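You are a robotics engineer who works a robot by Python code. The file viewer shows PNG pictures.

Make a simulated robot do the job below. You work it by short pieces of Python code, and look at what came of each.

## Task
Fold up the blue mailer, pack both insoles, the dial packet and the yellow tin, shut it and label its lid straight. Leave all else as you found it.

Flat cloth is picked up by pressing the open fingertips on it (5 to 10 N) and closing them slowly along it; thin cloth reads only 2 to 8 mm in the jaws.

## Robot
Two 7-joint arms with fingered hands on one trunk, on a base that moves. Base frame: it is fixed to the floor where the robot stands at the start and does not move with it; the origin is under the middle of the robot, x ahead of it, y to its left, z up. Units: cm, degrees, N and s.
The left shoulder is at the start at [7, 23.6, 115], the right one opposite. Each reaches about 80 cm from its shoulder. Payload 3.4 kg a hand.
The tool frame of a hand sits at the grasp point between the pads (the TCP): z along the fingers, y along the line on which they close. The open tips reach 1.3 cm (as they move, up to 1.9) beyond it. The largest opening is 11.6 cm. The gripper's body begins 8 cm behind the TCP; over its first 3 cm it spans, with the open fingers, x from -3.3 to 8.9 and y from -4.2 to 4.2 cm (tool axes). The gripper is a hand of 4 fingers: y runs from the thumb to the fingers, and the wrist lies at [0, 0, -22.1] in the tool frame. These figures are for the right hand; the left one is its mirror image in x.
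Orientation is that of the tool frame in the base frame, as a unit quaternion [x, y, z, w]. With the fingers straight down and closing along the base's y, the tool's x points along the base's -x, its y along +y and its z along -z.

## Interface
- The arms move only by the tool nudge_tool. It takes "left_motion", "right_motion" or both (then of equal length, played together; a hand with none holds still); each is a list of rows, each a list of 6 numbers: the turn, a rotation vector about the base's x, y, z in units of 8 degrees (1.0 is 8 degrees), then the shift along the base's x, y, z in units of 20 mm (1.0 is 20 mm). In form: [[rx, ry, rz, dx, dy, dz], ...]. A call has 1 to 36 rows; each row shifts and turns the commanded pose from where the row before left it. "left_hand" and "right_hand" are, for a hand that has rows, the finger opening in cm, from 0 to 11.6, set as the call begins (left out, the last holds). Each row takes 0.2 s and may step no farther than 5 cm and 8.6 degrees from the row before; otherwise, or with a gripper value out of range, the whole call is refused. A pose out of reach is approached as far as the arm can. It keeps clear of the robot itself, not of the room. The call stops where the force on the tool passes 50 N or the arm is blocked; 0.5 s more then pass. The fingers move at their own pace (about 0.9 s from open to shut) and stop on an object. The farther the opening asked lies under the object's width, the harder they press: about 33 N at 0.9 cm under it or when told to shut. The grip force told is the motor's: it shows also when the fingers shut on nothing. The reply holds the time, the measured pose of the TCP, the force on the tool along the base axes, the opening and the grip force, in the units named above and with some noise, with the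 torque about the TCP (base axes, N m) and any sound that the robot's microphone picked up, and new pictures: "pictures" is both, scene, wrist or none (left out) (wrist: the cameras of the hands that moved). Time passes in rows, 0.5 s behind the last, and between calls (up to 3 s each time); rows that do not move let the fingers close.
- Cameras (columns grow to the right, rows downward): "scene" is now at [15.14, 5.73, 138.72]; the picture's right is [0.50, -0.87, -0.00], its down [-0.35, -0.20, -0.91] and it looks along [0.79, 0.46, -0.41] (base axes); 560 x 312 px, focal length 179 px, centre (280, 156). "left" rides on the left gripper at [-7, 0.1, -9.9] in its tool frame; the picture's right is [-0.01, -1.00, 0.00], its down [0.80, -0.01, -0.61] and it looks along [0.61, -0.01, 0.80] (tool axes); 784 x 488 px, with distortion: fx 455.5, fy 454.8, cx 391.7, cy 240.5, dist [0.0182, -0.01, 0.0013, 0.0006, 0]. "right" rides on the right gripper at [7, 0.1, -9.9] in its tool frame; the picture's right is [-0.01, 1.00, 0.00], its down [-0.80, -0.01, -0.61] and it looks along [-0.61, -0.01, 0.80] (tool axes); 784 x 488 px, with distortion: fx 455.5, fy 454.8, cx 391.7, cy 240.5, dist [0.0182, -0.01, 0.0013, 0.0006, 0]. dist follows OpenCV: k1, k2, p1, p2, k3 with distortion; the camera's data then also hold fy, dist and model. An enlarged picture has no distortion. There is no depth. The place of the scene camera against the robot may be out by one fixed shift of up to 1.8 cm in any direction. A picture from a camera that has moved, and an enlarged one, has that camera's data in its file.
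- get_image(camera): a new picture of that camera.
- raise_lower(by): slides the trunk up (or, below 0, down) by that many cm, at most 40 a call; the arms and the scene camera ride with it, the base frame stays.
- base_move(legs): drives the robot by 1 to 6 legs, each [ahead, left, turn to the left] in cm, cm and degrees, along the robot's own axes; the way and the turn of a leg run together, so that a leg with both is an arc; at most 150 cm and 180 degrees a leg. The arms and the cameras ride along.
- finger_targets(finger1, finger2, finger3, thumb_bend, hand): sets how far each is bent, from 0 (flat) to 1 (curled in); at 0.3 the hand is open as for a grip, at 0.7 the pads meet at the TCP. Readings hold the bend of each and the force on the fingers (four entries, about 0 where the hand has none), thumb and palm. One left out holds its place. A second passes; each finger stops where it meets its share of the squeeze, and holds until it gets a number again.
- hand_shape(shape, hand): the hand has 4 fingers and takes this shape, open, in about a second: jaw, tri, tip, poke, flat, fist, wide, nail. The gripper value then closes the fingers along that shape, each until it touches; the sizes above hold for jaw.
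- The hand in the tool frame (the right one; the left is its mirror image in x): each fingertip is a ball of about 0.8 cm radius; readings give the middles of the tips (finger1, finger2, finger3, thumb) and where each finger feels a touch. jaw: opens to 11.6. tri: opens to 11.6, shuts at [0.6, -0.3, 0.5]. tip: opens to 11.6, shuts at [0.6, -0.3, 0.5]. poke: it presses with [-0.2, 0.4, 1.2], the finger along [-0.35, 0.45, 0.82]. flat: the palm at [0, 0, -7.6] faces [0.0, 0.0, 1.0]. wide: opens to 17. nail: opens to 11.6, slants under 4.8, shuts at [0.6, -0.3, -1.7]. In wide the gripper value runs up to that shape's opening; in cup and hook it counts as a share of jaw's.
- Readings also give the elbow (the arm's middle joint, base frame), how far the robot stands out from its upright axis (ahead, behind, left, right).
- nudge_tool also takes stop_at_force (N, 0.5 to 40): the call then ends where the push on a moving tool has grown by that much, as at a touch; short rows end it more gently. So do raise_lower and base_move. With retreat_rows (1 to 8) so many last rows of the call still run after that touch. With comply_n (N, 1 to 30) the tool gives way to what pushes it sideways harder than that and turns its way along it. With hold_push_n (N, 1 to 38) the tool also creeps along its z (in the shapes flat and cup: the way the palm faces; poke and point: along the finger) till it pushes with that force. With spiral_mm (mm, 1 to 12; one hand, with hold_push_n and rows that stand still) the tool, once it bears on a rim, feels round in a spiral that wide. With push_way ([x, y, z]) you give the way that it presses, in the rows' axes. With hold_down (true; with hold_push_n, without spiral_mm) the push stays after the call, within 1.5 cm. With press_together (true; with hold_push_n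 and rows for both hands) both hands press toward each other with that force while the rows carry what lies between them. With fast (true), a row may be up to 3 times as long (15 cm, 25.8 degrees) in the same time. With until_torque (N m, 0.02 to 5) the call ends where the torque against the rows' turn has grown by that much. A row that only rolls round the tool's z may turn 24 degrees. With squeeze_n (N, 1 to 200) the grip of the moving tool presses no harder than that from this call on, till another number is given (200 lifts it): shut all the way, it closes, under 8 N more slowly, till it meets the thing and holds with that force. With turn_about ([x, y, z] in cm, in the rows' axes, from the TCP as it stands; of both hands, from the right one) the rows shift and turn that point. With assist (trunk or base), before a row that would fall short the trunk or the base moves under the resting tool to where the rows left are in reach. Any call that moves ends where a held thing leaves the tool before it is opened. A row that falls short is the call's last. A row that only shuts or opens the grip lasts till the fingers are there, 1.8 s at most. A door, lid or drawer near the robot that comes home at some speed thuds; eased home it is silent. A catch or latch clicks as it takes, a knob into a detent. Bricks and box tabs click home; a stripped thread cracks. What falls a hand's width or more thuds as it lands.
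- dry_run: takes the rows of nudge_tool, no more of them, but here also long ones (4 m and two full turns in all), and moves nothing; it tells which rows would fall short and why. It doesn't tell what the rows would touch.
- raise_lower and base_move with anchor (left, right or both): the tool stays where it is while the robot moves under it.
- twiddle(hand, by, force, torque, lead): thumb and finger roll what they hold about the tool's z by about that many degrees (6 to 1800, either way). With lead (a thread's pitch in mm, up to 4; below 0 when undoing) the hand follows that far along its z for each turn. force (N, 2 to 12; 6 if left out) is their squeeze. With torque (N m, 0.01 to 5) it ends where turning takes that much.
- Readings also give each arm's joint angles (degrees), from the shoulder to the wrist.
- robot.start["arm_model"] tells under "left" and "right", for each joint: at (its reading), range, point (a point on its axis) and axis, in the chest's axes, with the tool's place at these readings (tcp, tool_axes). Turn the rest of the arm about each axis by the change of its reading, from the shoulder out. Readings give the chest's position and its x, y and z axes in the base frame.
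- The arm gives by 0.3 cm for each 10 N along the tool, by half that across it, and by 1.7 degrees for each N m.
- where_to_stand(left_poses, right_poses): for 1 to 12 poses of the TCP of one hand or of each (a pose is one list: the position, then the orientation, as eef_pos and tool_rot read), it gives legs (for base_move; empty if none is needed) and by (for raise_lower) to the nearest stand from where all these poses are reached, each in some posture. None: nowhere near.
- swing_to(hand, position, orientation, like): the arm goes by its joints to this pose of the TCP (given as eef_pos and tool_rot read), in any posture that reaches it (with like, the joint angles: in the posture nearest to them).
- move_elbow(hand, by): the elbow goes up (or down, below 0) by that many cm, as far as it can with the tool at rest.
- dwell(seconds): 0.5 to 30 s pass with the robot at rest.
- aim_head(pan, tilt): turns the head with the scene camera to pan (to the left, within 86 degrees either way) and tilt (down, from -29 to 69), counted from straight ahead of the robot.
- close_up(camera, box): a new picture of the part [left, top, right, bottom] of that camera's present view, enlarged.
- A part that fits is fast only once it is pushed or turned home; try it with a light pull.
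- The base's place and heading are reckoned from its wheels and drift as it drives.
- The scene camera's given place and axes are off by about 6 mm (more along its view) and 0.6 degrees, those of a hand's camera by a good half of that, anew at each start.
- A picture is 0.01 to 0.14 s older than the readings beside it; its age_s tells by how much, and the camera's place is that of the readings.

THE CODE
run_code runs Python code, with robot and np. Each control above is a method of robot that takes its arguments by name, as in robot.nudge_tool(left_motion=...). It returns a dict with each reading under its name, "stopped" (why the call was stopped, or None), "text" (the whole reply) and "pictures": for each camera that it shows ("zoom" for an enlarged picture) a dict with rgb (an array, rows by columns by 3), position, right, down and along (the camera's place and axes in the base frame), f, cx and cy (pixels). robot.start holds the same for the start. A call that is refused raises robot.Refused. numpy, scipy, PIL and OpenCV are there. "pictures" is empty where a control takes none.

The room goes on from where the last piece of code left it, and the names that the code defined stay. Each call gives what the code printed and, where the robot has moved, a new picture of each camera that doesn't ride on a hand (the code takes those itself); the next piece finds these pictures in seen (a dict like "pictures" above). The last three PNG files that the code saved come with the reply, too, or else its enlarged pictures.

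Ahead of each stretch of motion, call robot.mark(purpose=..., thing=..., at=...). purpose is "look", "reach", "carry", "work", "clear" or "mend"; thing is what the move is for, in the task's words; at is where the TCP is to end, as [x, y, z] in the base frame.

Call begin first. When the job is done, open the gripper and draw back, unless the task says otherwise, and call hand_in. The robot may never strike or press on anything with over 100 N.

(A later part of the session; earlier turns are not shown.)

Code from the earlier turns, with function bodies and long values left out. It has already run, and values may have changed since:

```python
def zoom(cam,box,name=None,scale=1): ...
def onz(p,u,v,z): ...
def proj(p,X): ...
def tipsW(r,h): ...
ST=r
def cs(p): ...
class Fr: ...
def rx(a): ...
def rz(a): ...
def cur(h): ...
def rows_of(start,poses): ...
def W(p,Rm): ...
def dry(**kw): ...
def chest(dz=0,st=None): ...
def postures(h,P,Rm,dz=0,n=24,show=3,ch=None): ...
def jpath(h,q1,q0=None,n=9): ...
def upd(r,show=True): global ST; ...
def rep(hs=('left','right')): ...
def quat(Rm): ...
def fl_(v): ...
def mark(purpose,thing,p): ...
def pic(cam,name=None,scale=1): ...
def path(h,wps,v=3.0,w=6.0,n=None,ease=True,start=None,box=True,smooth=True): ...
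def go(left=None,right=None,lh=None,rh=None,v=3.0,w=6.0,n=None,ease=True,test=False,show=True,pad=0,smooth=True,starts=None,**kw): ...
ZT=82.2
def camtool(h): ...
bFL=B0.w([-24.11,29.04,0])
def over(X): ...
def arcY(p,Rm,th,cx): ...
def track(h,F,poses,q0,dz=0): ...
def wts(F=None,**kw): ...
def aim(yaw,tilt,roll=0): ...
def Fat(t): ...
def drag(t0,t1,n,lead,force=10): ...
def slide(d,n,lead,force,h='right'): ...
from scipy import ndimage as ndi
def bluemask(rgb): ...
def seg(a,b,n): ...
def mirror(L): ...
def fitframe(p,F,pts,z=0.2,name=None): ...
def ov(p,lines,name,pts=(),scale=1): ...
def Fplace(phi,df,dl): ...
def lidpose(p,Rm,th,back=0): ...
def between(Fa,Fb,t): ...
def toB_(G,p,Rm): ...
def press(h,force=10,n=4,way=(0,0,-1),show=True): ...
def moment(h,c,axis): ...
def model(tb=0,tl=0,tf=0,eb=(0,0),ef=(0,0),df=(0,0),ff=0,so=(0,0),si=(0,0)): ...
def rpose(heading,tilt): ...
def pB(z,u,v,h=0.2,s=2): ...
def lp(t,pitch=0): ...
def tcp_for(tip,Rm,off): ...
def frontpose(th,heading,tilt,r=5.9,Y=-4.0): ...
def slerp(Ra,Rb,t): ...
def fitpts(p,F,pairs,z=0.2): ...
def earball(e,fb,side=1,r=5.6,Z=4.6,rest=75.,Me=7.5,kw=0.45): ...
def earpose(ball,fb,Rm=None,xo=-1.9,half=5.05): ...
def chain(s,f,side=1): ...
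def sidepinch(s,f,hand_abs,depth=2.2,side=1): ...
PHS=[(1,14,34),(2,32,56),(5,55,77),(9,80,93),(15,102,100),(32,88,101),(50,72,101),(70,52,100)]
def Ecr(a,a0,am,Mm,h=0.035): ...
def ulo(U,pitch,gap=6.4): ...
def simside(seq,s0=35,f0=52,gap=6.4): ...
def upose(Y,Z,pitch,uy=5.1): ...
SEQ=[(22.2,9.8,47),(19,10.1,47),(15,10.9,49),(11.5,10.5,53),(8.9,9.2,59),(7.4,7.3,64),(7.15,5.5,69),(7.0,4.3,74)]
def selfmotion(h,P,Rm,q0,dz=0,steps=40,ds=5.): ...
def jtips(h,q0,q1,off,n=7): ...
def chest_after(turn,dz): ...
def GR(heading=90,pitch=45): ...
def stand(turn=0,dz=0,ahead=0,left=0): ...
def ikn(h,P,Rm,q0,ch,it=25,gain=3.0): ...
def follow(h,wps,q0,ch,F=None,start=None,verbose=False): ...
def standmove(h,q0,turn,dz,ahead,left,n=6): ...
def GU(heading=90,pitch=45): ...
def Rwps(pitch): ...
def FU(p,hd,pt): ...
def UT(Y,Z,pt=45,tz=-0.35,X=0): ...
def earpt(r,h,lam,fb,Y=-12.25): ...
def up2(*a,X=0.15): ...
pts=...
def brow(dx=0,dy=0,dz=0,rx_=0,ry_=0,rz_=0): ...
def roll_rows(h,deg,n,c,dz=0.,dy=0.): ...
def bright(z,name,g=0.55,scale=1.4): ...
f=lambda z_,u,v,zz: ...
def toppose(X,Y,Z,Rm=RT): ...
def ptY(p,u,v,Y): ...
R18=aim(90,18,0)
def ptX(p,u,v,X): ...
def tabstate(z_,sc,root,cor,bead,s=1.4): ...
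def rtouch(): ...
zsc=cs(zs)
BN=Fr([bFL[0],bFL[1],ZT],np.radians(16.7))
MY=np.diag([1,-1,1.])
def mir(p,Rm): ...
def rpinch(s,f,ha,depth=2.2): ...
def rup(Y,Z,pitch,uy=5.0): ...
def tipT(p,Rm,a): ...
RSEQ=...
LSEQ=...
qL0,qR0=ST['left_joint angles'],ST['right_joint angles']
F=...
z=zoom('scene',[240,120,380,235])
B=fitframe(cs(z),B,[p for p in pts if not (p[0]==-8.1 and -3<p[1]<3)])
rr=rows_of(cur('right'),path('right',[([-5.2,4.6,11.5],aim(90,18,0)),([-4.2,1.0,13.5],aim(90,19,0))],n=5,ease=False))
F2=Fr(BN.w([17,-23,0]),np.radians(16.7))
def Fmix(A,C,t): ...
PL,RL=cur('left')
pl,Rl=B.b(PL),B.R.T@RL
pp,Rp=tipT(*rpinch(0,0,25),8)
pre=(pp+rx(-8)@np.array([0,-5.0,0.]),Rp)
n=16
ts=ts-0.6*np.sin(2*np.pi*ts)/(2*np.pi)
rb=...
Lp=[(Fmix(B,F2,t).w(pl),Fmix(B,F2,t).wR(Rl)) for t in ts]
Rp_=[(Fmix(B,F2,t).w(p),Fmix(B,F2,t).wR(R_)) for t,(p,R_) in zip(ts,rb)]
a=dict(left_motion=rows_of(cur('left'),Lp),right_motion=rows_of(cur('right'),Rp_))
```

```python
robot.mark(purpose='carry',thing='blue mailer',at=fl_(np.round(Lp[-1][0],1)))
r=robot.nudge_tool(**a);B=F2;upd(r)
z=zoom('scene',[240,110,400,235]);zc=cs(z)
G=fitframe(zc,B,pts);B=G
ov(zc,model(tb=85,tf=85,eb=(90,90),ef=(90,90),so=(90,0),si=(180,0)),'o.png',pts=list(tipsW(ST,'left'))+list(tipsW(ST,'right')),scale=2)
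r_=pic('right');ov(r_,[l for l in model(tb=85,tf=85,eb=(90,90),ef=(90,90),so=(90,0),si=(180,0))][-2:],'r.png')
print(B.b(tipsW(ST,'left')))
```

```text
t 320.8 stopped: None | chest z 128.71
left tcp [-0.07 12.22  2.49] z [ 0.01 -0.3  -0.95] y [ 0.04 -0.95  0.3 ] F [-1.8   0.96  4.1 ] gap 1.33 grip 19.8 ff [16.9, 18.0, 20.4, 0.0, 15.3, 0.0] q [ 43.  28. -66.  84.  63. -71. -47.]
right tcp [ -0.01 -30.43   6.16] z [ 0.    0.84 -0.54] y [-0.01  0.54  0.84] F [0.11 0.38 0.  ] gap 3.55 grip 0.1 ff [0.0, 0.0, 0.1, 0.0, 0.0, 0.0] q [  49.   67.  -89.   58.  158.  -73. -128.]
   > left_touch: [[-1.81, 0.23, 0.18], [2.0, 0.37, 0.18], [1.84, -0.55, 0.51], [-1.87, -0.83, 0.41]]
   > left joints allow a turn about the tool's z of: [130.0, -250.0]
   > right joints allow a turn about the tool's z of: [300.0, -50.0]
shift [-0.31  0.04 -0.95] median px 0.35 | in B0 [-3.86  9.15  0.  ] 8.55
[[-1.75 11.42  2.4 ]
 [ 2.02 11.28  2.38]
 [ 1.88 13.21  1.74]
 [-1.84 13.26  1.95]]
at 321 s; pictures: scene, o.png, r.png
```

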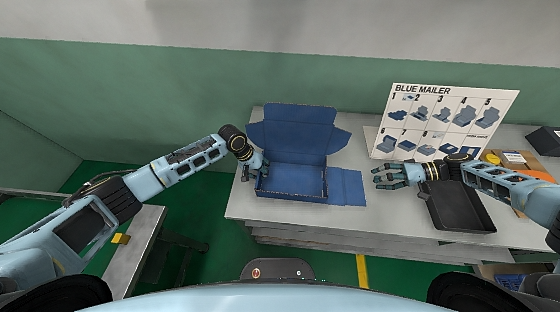

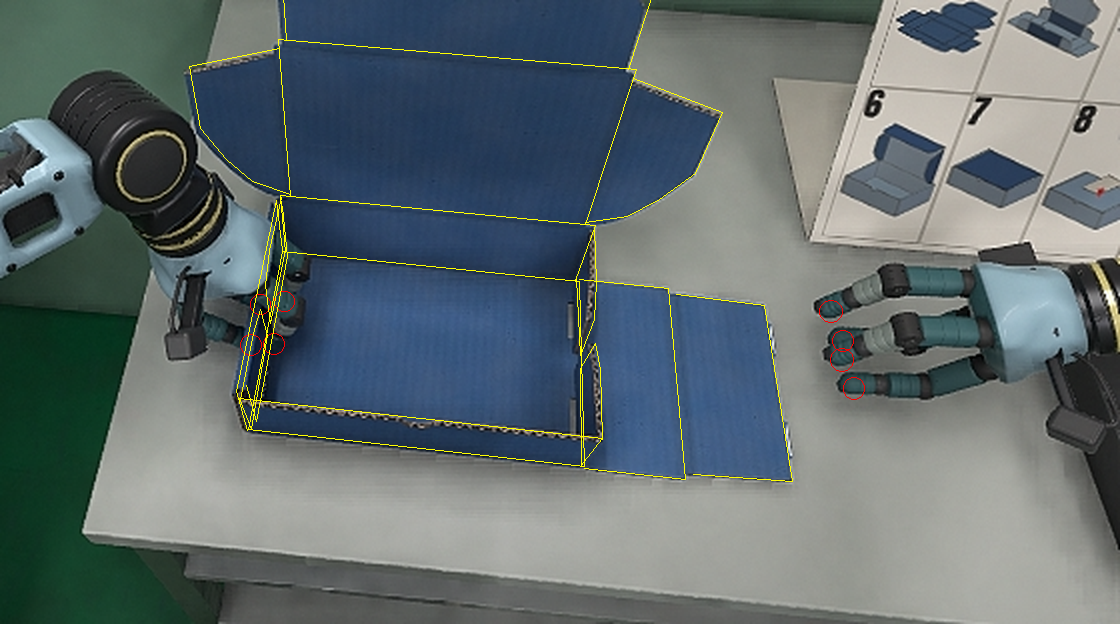

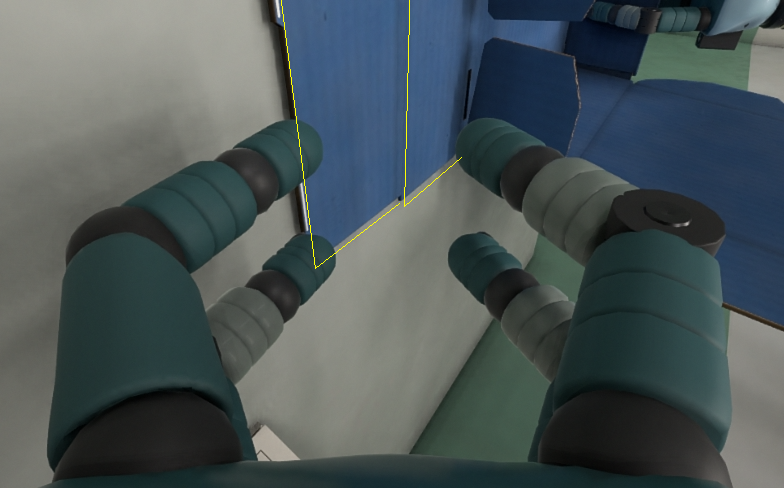

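```python
L0=(B.b(cur('left')[0]),B.R.T@cur('left')[1])
mark('work','blue mailer',tipT(*L0,11)[0])
upd(robot.nudge_tool(left_motion=roll_rows('left',-11,5,[0,12.7,-0.1],dz=-0.25)+[brow()]))
z=zoom('scene',[240,110,400,235]);zc=cs(z);r_=pic('right')
def tipmodel(a,**kw):
    c=np.array([0,12.7,0]);return [(np.array(l,float)-c)@rx(-a).T+c for l in model(tb=85,tf=85,eb=(90,90),ef=(90,90),**kw)]
ov(zc,tipmodel(8,so=(90,0),si=(180,0)),'o.png',pts=list(tipsW(ST,'left'))+list(tipsW(ST,'right')),scale=2)
ov(r_,tipmodel(8,so=(90,0),si=(180,0))[-2:],'r.png')
```

```text
t 322.7 stopped: None | chest z 128.7
left tcp [ 0.18 12.82  2.56] z [ 0.02 -0.48 -0.88] y [ 0.05 -0.87  0.48] F [-3.5   0.47  9.3 ] gap 1.36 grip 19.9 ff [17.1, 19.8, 20.3, 0.0, 14.8, 0.0] q [ 39.  31. -61.  82.  73. -66. -58.]
right tcp [  0.71 -30.37   6.2 ] z [-0.01  0.84 -0.54] y [-0.02  0.54  0.84] F [-0.16 -0.58  0.4 ] gap 3.55 grip 0.1 ff [0.0, 0.0, 0.1, 0.1, 0.1, 0.0] q [  49.   66.  -89.   58.  158.  -73. -128.]
   > left_touch: [[-1.8, 0.19, 0.22], [1.84, 0.5, 0.19], [1.79, -0.6, 0.43], [-1.93, -0.76, 0.47]]
   > left joints allow a turn about the tool's z of: [110.0, -260.0]
at 323 s; pictures: scene, o.png, r.png
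```

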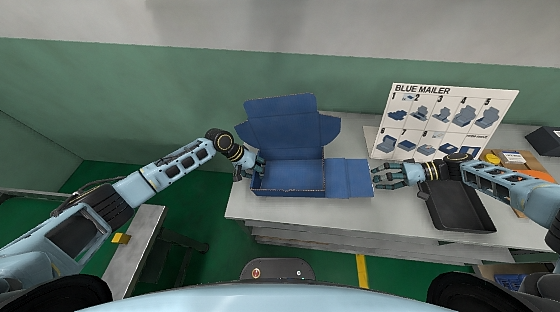

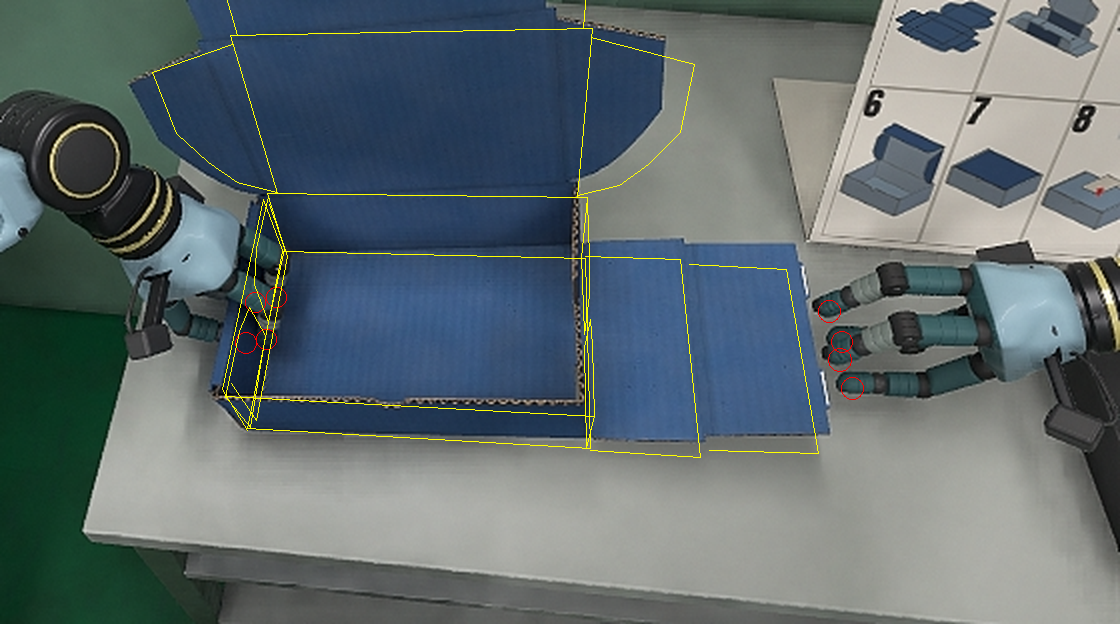

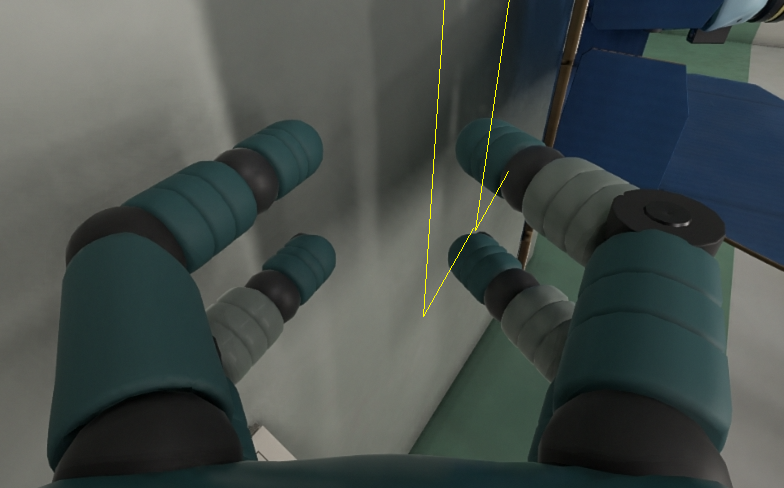

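```python
from scipy.optimize import least_squares
m=ndi.binary_opening(bluemask(z['rgb']),iterations=1);sd=ndi.gaussian_filter(ndi.distance_transform_edt(~m)-ndi.distance_transform_edt(m),0.7)
Pq=np.array([[x,-27.6,.2] for x in (-6.5,-1,0,1,6.5)]+[[s*7.45,y,.2] for y in (-22,-24,-26) for s in (1,-1)]+[[s*8.1,y,.2] for y in (-15,-17,-19) for s in (1,-1)]+[[-8.1,y,0.1] for y in (-10,-5,0,5,10)])
lidp=np.array(model(tb=85)[6][2:5]);lidq=np.array(model(tb=85)[11][2:5]) if len(model())>11 else lidp
c0=np.array([0,12.7,0])
def TT(x,P): return ((P-c0)@rx(-x[0]).T)@rz(x[3]).T+c0+[x[1],x[2],0]
def res(x):
    uv=proj(zc,B.w(TT(x,Pq)))-0.5;r1=ndi.map_coordinates(sd,[uv[:,1],uv[:,0]],order=1,mode='nearest')
    return np.concatenate([r1,[x[1]*5,x[2]*5,x[3]*3]])
sol=least_squares(res,[12,0,0,0],loss='cauchy',f_scale=2);print(sol.x,np.median(np.abs(sol.fun)))
e=TT(sol.x,np.array([[x,-27.6,0.15] for x in np.linspace(-7.3,7.3,9)]));print(e[4])
ov(r_,[e],'r.png')
ov(zc,[TT(sol.x,np.array(l,float)) for l in model(tb=85,tf=85,eb=(90,90),ef=(90,90),so=(90,0),si=(180,0))],'o.png',scale=2)
```

```text
[12.84  0.06  0.03  0.03] 0.21536070990508172
[  0.08 -26.53   9.1 ]
at 323 s; pictures: r.png, o.png
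```

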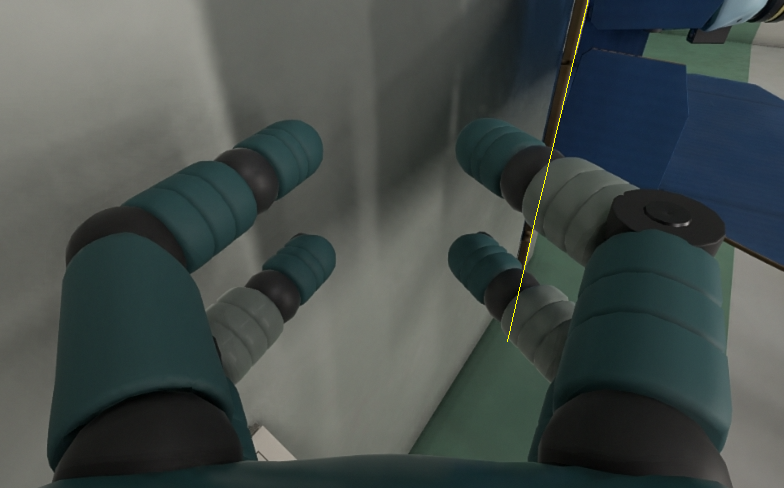

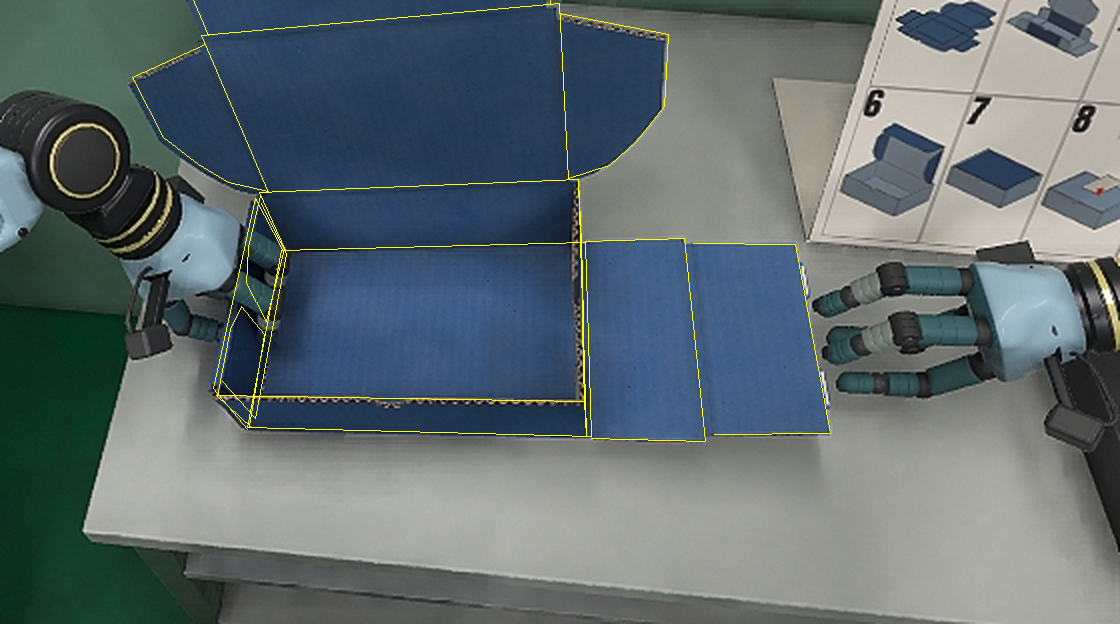

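```python
TIP=12.85
pp,Rp=tipT(*rpinch(0,0,22),TIP)
wp=[(pp+rx(-TIP)@np.array([0.2,-5.4,-0.3]),Rp),(pp+rx(-TIP)@np.array([0,-3.3,0]),Rp),(pp,Rp)]
print([np.round(p,1) for p,_ in wp])
mark('reach','blue mailer',pp)
go(right=wp,v=1.5,w=4,show=False);rep(('right',))
r0=pic('right','r0.png')
upd(robot.nudge_tool(right_motion=[brow()]*5,right_hand=0,squeeze_n=18))
r_=pic('right','r.png')
```

```text
[array([  0.2, -30.1,   9.8]), array([ -0. , -28. ,   9.6]), array([ -0. , -24.8,   8.9])]
t 324.9 stopped: None | chest z 128.75
right tcp [  0.12 -24.8    9.  ] z [ 0.    0.82 -0.57] y [0.   0.57 0.82] F [-0.25 -0.14 -0.1 ] gap 3.55 grip 0.2 ff [0.0, 0.0, 0.0, 0.1, 0.0, 0.0] q [  44.   74.  -79.   80.  149.  -61. -114.]
   > left_touch: [[-1.81, 0.21, 0.16], [1.94, 0.44, 0.22], [1.81, -0.56, 0.51], [-1.79, -0.8, 0.43]]
   > right joints allow a turn about the tool's z of: [290.0, -60.0]
t 327.2 stopped: None | chest z 128.75
left tcp [ 0.16 12.81  2.63] z [ 0.02 -0.48 -0.88] y [ 0.05 -0.88  0.48] F [-2.93 -1.56  8.2 ] gap 1.35 grip 20.2 ff [17.9, 20.1, 19.8, 0.0, 15.1, 0.0] q [ 39.  31. -61.  82.  73. -66. -58.]
right tcp [  0.12 -24.67   8.97] z [-0.    0.83 -0.56] y [0.   0.56 0.83] F [-1.31  1.62 -0.1 ] gap 0.01 grip 18.0 ff [16.5, 14.6, 13.5, 0.0, 17.1, 0.0] q [  44.   73.  -79.   79.  149.  -61. -115.]
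   > left_touch: [[-1.8, 0.27, 0.16], [1.87, 0.36, 0.21], [1.78, -0.6, 0.51], [-1.76, -0.8, 0.5]]
   > right_touch: [[1.79, 0.45, 0.54], [-1.91, 0.39, 0.52], [-1.88, -0.08, 0.14], [1.89, -0.04, 0.3]]
   > right joints allow a turn about the tool's z of: [290.0, -60.0]
at 327 s; pictures: scene, r0.png, r.png
```

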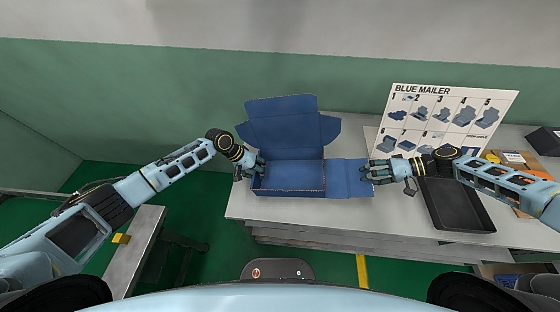

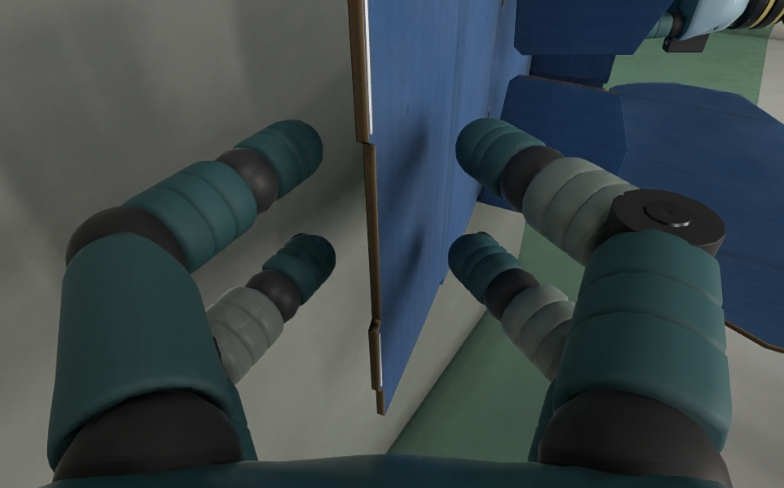

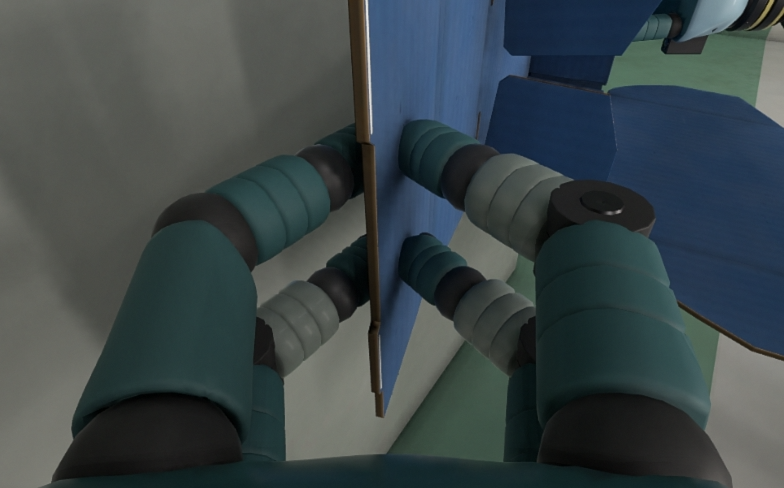

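```python
S=np.array([(12.85,0,0,22),(11.5,0,5,31),(9,0,10,37),(6.5,0.5,15,42),(4,1,20,47),(1.8,1.5,25,52),(0.3,2,31,57),(0,3,39,64),(0,4,47,71),(0,5,55,78)],float)
Rps=[W(*tipT(*rpinch(s,f,ha),t)) for t,s,f,ha in S]
PLn,RLn=cur('left');pl,Rl=B.b(PLn),B.R.T@RLn;cc=np.array([0,12.7,-0.1])
Lps=[W(cc+rx(11*(1-t/12.85))@(pl-cc)+[0,0,-0.3*(1-t/12.85)],rx(11*(1-t/12.85))@Rl) for t,_,_,_ in S]
a=dict(right_motion=rows_of(Rps[0],Rps[1:])+[brow()],left_motion=rows_of(Lps[0],Lps[1:])+[brow()])
print(np.linalg.norm(np.array(a['right_motion'])[:,:3],axis=1)*8)
mark('work','blue mailer',B.b(Rps[-1][0]))
upd(robot.nudge_tool(**a,stop_at_force=22))
z=zoom('scene',[240,110,400,235]);zc=cs(z);r_=pic('right','r.png')
ov(zc,model(tb=85,tf=85,eb=(90,90),ef=(90,90),so=(90,5),si=(180,55)),'o.png',scale=2)
```

```text
[7.65 3.5  2.5  2.5  2.8  3.5  6.7  7.   7.   0.  ]
t 331.2 stopped: None | chest z 129.01
left tcp [ 0.23 12.17  2.5 ] z [ 0.02 -0.3  -0.95] y [ 0.05 -0.95  0.3 ] F [ 1.37 -2.15 15.4 ] gap 1.31 grip 19.7 ff [19.5, 20.7, 21.7, 0.0, 17.1, 0.0] q [ 43.  27. -66.  83.  63. -71. -48.]
right tcp [  0.1 -22.9   6. ] z [ 0.    0.21 -0.98] y [0.   0.98 0.21] F [-1.37 -1.9   1.6 ] gap 0.01 grip 18.0 ff [17.0, 14.9, 15.2, 0.0, 18.2, 0.0] q [ 63.  69. -92. 103.  83. -57. -50.]
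   > left_touch: [[-1.75, 0.25, 0.24], [1.91, 0.5, 0.26], [1.77, -0.58, 0.54], [-1.82, -0.86, 0.36]]
   > right_touch: [[1.95, 0.3, 0.53], [-1.91, 0.4, 0.42], [-1.86, -0.07, 0.2], [1.92, -0.17, 0.27]]
   > left joints allow a turn about the tool's z of: [130.0, -250.0]
   > right joints allow a turn about the tool's z of: [220.0, -120.0]
at 331 s; pictures: scene, r.png, o.png
```

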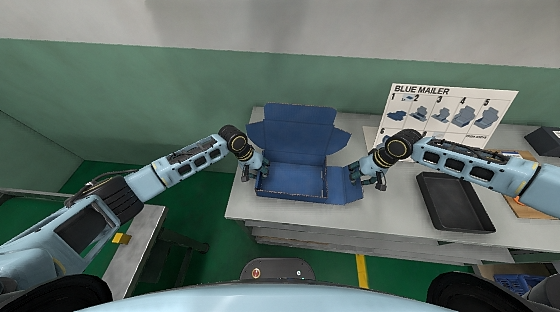

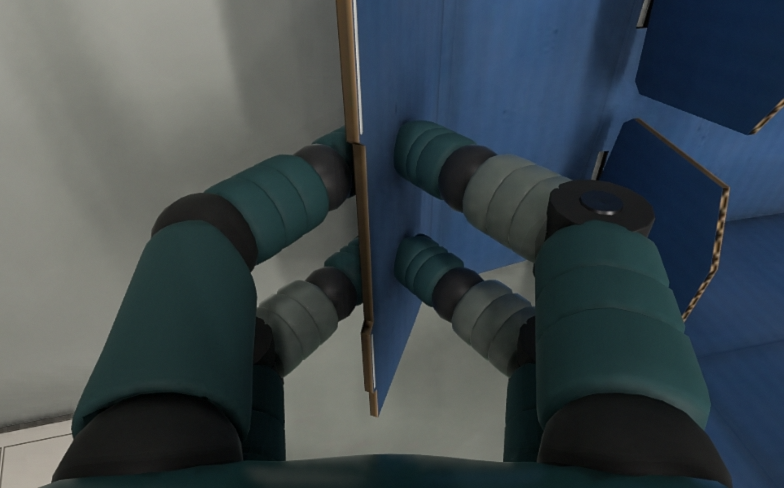

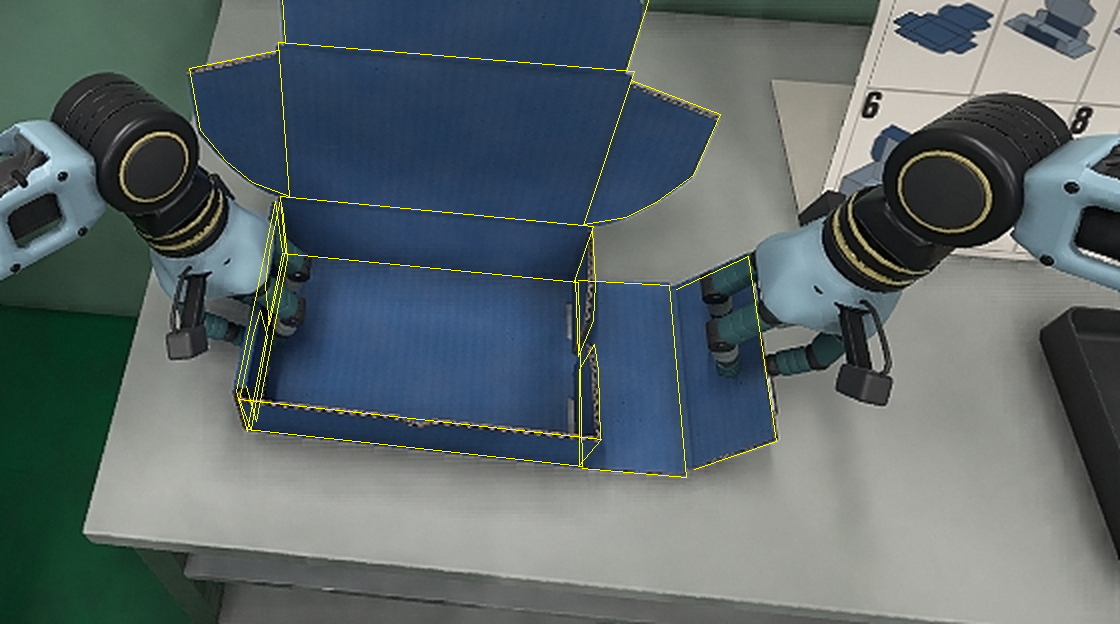

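```python
S2=[(5,55,78),(7,68,86),(9,80,93),(12,92,97),(15,102,100),(23,95,101),(32,88,101),(41,80,101),(50,72,101),(60,62,100),(70,52,100)]
Rps=[W(*rpinch(*x)) for x in S2]
mark('work','blue mailer',B.b(Rps[-1][0]))
upd(robot.nudge_tool(right_motion=rows_of(Rps[0],Rps[1:])+[brow()],stop_at_force=15))
z=zoom('scene',[240,110,400,235]);zc=cs(z);r_=pic('right','r.png')
ov(zc,model(tb=85,tf=85,eb=(90,90),ef=(90,90),so=(90,70),si=(180,52)),'o.png',scale=2)
```

```text
t 337.1 stopped: None | chest z 128.81
left tcp [ 0.32 12.2   2.62] z [ 0.02 -0.3  -0.95] y [ 0.05 -0.95  0.3 ] F [ 0.75 -1.04 15.8 ] gap 1.34 grip 20.8 ff [18.2, 21.5, 21.2, 0.0, 18.4, 0.1] q [ 43.  28. -66.  84.  63. -71. -47.]
right tcp [  0.01 -12.15  12.57] z [ 0.   -0.17 -0.99] y [ 0.    0.99 -0.17] F [ 0.61 -1.52  0.7 ] gap 0.06 grip 18.1 ff [16.8, 16.6, 14.2, 0.0, 21.6, 0.1] q [ 74.  43. -93. 106.  72. -89. -18.]
   > left_touch: [[-1.73, 0.16, 0.19], [1.88, 0.46, 0.16], [1.79, -0.52, 0.43], [-1.81, -0.75, 0.42]]
   > right_touch: [[1.89, 0.48, 0.28], [-1.95, 0.38, 0.23], [-1.86, 0.07, 0.41], [1.88, -0.01, 0.5]]
   > right joints allow a turn about the tool's z of: [200.0, -150.0]
at 337 s; pictures: scene, r.png, o.png
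```

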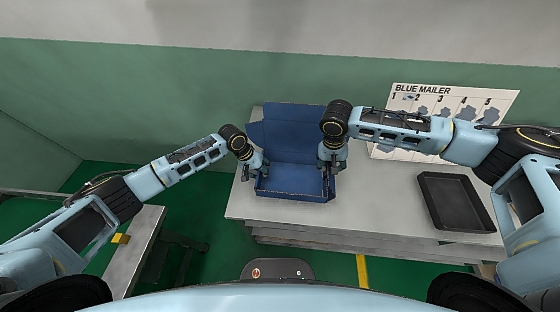

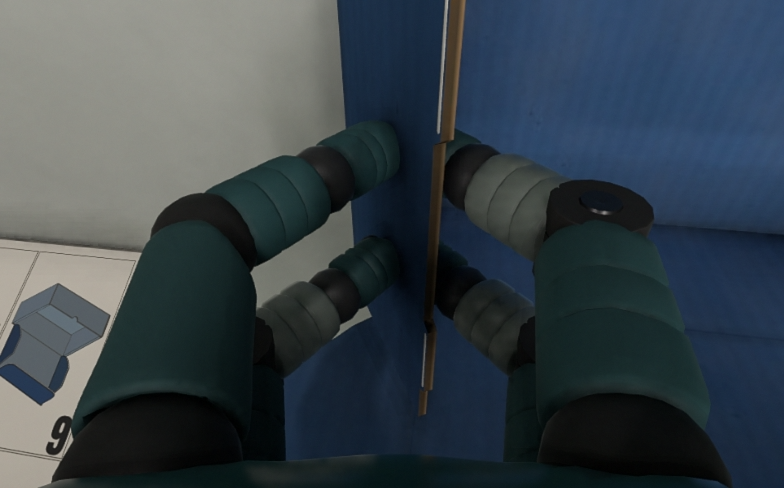

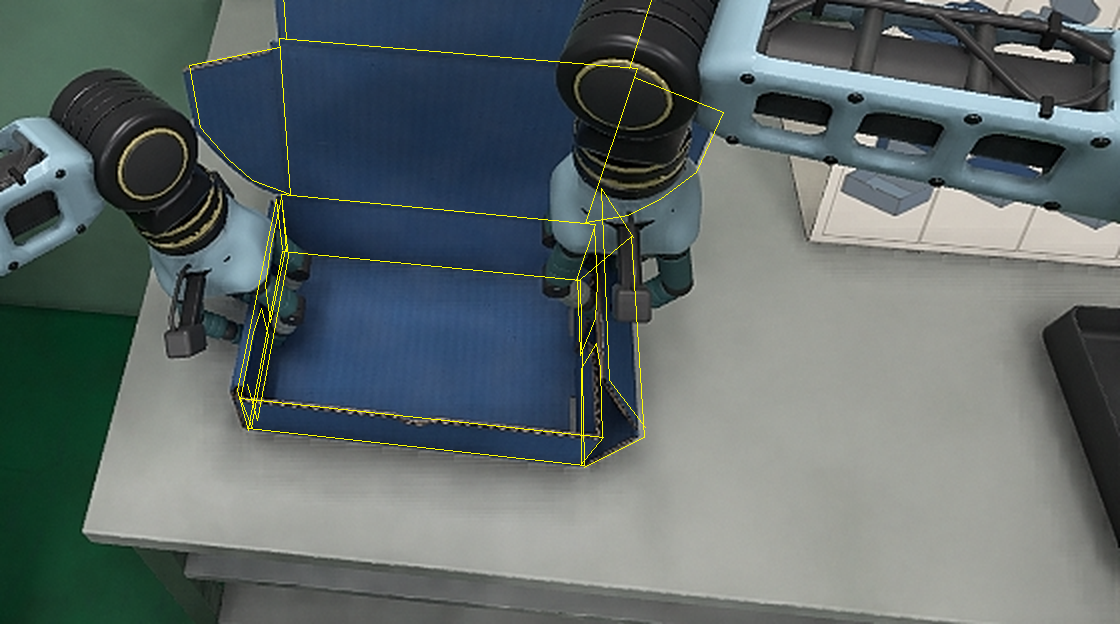

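```python
mark('work','blue mailer',B.b(cur('right')[0]))
upd(robot.finger_targets(finger1=0.30,finger2=0.30,finger3=0.665,thumb_bend=0.665,hand='right'),show=False);rep(('right',));print(ST['right_fingertips'],ST['right_bend'])
def lopose(Y,Z,pitch,ly=-1.4):
    Rm=aim(90,90-pitch,0);return tcp_for([0,Y,Z],Rm,[0,ly,0.45]),Rm
wp=[lopose(-16.5,11.9,91),lopose(-20,11.1,80),lopose(-23,10.5,68),lopose(-26,9.9,58),lopose(-29,8.6,51)]
for p,Rm in wp: print(p.round(1),'U',(p+Rm@[0,6.6,.45]).round(1))
print(dry(right=path('right',wp))['text'])
```

```text
t 338.5 stopped: None | chest z 128.81
right tcp [ -0.11 -12.09  12.56] z [ 0.   -0.17 -0.99] y [ 0.    0.99 -0.17] F [ 0.7  -0.82  0.2 ] gap 3.78 grip 0.2 ff [0.0, 0.0, 0.0, 0.0, 0.7, 0.1] q [ 74.  43. -93. 106.  72. -89. -18.]
   > left_touch: [[-1.82, 0.16, 0.22], [1.82, 0.35, 0.22], [1.81, -0.6, 0.49], [-1.87, -0.77, 0.46]]
   > right_touch: [-, -, -, [1.89, -0.23, 0.64]]
[[1.92, 4.39, 0.75], [-1.93, 4.41, 0.74], [-1.85, -1.46, 0.38], [1.89, -0.76, 0.29]] [0.45, 0.45, 0.66, 0.68]
[  0.  -15.1  12.3] U [ 0.  -8.5 11.8]
[  0.  -18.7  11.8] U [  0.  -12.1  12.5]
[  0.  -21.9  11.4] U [  0.  -15.6  13.5]
[  0.  -25.1  11. ] U [  0.  -19.2  14.1]
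[  0.  -28.2   9.8] U [  0.  -22.8  13.6]
every row is in reach
right fingertips at the last pose, as now bent (base frame): [[47.8, 66.1, 94.0], [51.5, 67.2, 94.0], [52.8, 62.6, 90.7], [49.0, 62.0, 91.1]]
at 338 s; pictures: scene
```

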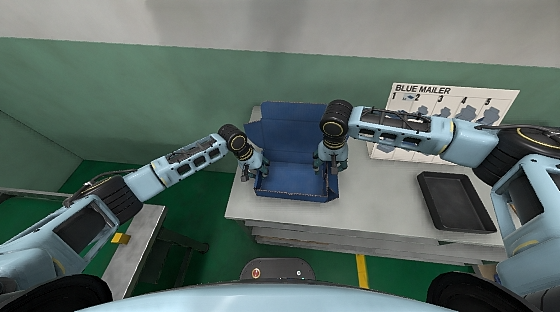

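```python
mark('reach','blue mailer',wp[-1][0])
go(right=wp,v=1.8,w=6,show=False);rep(('right',));print(ST['right_fingertips'],ST['right_bend']);print(B.b(tipsW(ST,'right')))
z=zoom('scene',[240,110,400,235]);zc=cs(z);r_=pic('right')
md=model(tb=85,tf=85,eb=(90,90),ef=(90,90),so=(90,30),si=(180,43))
ov(zc,md,'o.png',scale=2);ov(r_,md[-2:],'r.png')
```

```text
t 341.5 stopped: None | chest z 128.64
right tcp [  0.22 -28.51   9.61] z [-0.    0.63 -0.78] y [-0.    0.78  0.63] F [-0.11 -0.38  0.2 ] gap 6.48 grip 0.0 ff [0.1, 0.0, 0.0, 0.0, 0.1, 0.0] q [ 53.  80. -82.  89. 129. -57. -98.]
   > left_touch: [[-1.71, 0.27, 0.22], [1.92, 0.41, 0.24], [1.79, -0.62, 0.54], [-1.97, -0.8, 0.43]]
   > right joints allow a turn about the tool's z of: [270.0, -70.0]
[[1.93, 6.66, 0.42], [-1.99, 6.57, 0.32], [-1.88, -1.44, 0.51], [1.92, -1.35, 0.46]] [0.3, 0.3, 0.66, 0.67]
[[ -1.73 -23.07  13.47]
 [  2.19 -23.19  13.49]
 [  2.11 -29.31   8.31]
 [ -1.69 -29.28   8.4 ]]
at 341 s; pictures: scene, o.png, r.png
```

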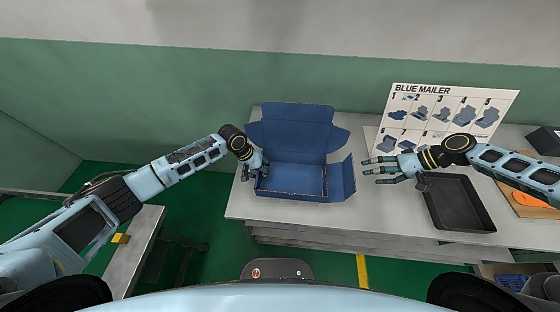

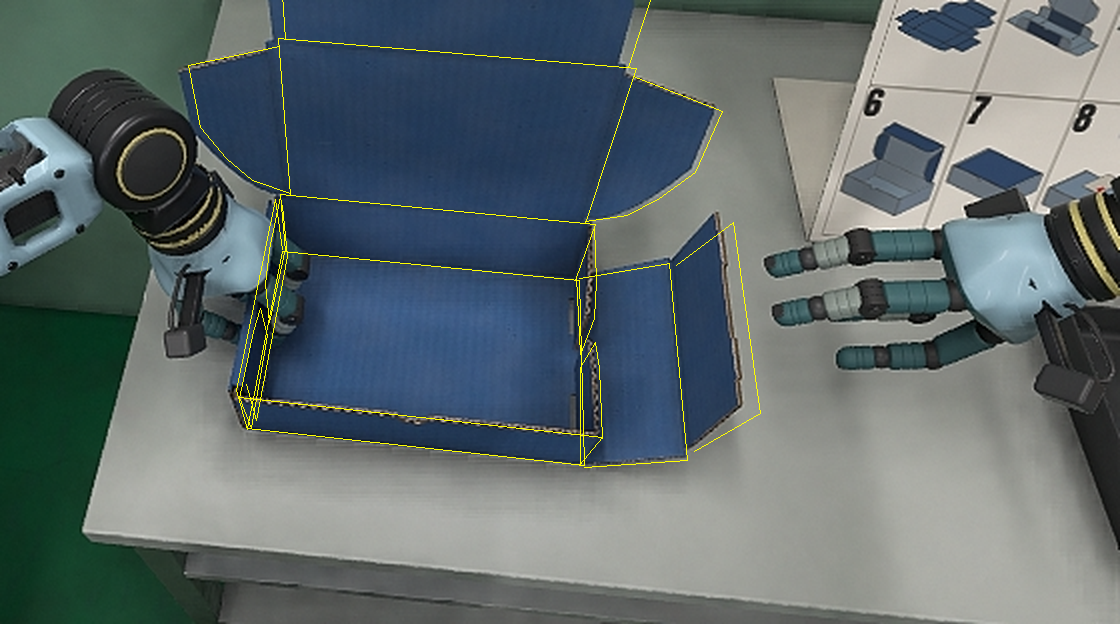

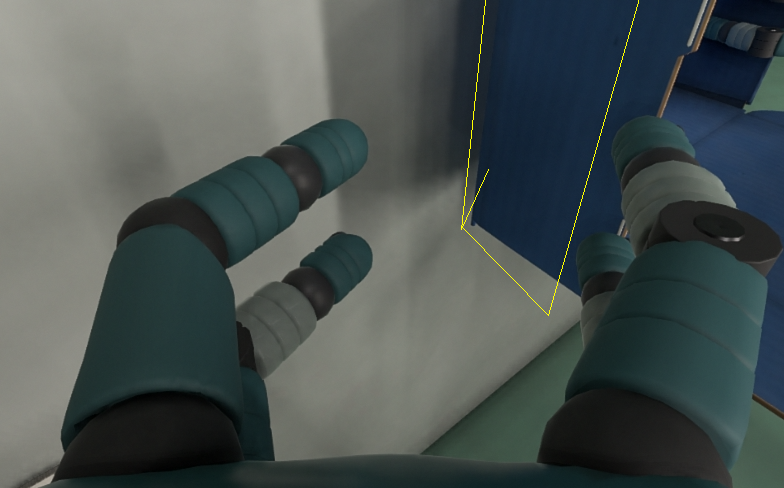

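```python
def Uof(s,f,d):
    H1,H2,u=chain(s,f);return H2+d*u+0.82*np.array([u[1],-u[0]])
SR=[(30,52,5.4,50),(38,68,5.3,48),(52,80,5.2,48),(66,87,5.1,49),(78,90,5.1,52),(88,93,5.1,57),(90,103,5.4,60),(90,116,5.95,65)]
seq=[(*Uof(s,f,d).round(2),p) for s,f,d,p in SR]
for x in seq: print(x,'Lo',ulo(x[:2],x[2],8.0).round(2))
simside(seq,30,52,8.0)
```

```text
(np.float64(20.81), np.float64(9.56), 50) Lo [26.94  4.42]
(np.float64(17.85), np.float64(10.57), 48) Lo [23.8   5.22]
(np.float64(14.18), np.float64(10.95), 48) Lo [20.13  5.6 ]
(np.float64(11.17), np.float64(10.48), 49) Lo [17.21  5.23]
(np.float64(8.93), np.float64(9.71), 52) Lo [15.23  4.78]
(np.float64(7.27), np.float64(8.65), 57) Lo [13.98  4.29]
(np.float64(6.63), np.float64(7.46), 60) Lo [13.56  3.46]
(np.float64(6.33), np.float64(5.95), 65) Lo [13.58  2.57]
U [17.85 10.57] Lo [23.8   5.22] pitch 48.0 s 43 f 60 d 4.7 h 11.7 gaps [-0.    4.98]
U [14.18 10.95] Lo [20.13  5.6 ] pitch 48.0 s 58 f 73 d 4.5 h 8.7 gaps [0.   2.83]
U [11.17 10.48] Lo [17.21  5.23] pitch 49.0 s 64 f 89 d 5.3 h 6.6 gaps [-0.    1.11]
U [8.93 9.71] Lo [15.23  4.78] pitch 52.0 s 70 f 99 d 6.2 h 5.3 gaps [0. 0.]
U [7.27 8.65] Lo [13.98  4.29] pitch 57.0 s 83 f 99 d 5.8 h 4.3 gaps [0. 0.]
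U [6.63 7.46] Lo [13.56  3.46] pitch 60.0 s 88 f 105 d 5.6 h 3.3 gaps [-0.  0.]
U [6.33 5.95] Lo [13.58  2.57] pitch 65.0 s 87 f 118 d 6.3 h 2.5 gaps [-0.  0.]
at 341 s; pictures: none, as the robot has not moved
```

```python
RU=[rup(*x,uy=6.6) for x in seq]
wp=[rup(22.4,10.4,50,uy=6.6)]+RU[:5]
mark('work','blue mailer',wp[-1][0])
go(right=wp,v=1.5,w=4)
print(B.b(tipsW(ST,'right')))
z=zoom('scene',[250,130,380,225]);zc=cs(z);r_=pic('right','r.png')
md=model(tb=85,tf=85,eb=(90,90),ef=(90,90),so=(90,78),si=(180,90))
ov(zc,md,'o.png',scale=2)
```

```text
t 345.8 stopped: None | chest z 128.83
left tcp [ 0.23 12.17  2.63] z [ 0.02 -0.3  -0.95] y [ 0.05 -0.95  0.3 ] F [-0.22 -0.77 15.2 ] gap 1.42 grip 20.1 ff [19.9, 22.0, 22.9, 0.0, 18.2, 0.0] q [ 43.  28. -66.  83.  62. -71. -47.]
right tcp [  0.03 -14.27   5.99] z [ 0.    0.62 -0.78] y [0.   0.78 0.62] F [-1.01 -0.65  1.  ] gap 6.29 grip 0.7 ff [1.1, 0.2, 0.1, 0.1, 0.0, 0.0] q [ 58.  66. -93.  98. 114. -40. -75.]
   > left_touch: [[-1.78, 0.14, 0.15], [1.86, 0.35, 0.2], [1.83, -0.76, 0.54], [-1.98, -0.71, 0.35]]
   > right_touch: [[1.92, 6.11, 1.22], -, -, -]
   > right joints allow a turn about the tool's z of: [270.0, -100.0]
[[ -1.85  -8.93   9.48]
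 [  1.91  -8.9    9.62]
 [  1.91 -15.08   4.7 ]
 [ -1.89 -15.04   4.79]]
at 346 s; pictures: scene, r.png, o.png
```

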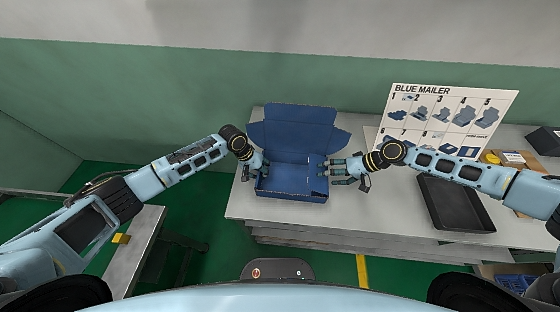

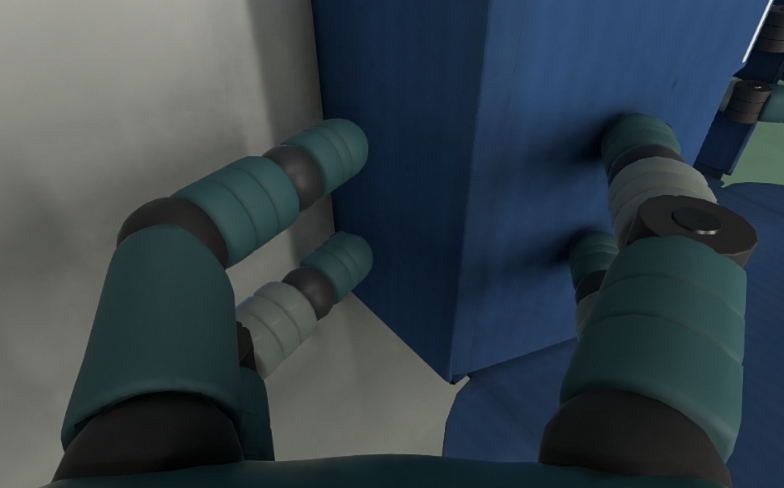

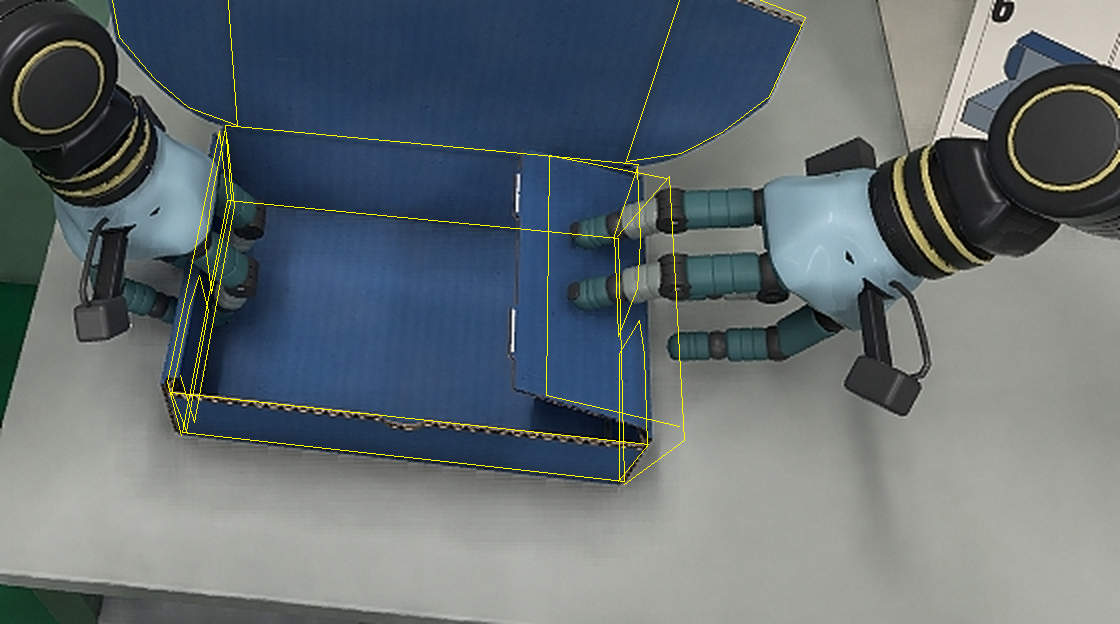

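```python
wp=[rup(*x,uy=6.6) for x in ((8.55,8.3,54),(7.9,7.0,57.5),(7.05,6.1,62),(6.25,5.75,66))]
for p,Rm in wp: print(p.round(2),'Lo',(p+Rm@[0,-1.4,.45]).round(2))
mark('work','blue mailer',wp[-1][0])
go(right=wp,v=0.55,w=3,stop_at_force=10,pad=1)
print(B.b(tipsW(ST,'right')))
z=zoom('scene',[250,130,380,225],'z1.png',2);r_=pic('right','r.png')
```

```text
[ -0.   -14.14   4.76] Lo [ -0.   -15.     3.57]
[ -0.   -13.69   3.81] Lo [ -0.   -14.63   2.68]
[ -0.   -13.07   3.37] Lo [ -0.   -14.1    2.32]
[ -0.   -12.45   3.45] Lo [ -0.   -13.55   2.47]
t 348.6 stopped: None | chest z 128.83
left tcp [ 0.23 12.17  2.63] z [ 0.02 -0.3  -0.95] y [ 0.05 -0.95  0.3 ] F [ 0.54 -1.4  14.  ] gap 1.38 grip 19.8 ff [19.4, 21.8, 22.6, 0.0, 17.4, 0.1] q [ 43.  28. -66.  83.  62. -71. -47.]
right tcp [  0.01 -12.57   3.48] z [ 0.    0.41 -0.91] y [0.   0.91 0.41] F [-0.59 -0.25  2.1 ] gap 6.51 grip 1.2 ff [0.6, 1.1, 0.1, 0.1, 0.0, 0.0] q [  65.   58. -100.   99.   89.  -44.  -47.]
   > left_touch: [[-1.79, 0.26, 0.15], [1.89, 0.39, 0.21], [1.8, -0.7, 0.5], [-1.84, -0.87, 0.43]]
   > right_touch: [[1.97, 6.08, 1.06], [-1.9, 6.14, 0.93], -, -]
   > right joints allow a turn about the tool's z of: [220.0, -120.0]
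[[ -1.8   -6.27   5.7 ]
 [  1.94  -6.27   5.84]
 [  1.89 -13.69   2.43]
 [ -1.91 -13.61   2.51]]
at 349 s; pictures: scene, z1.png, r.png
```

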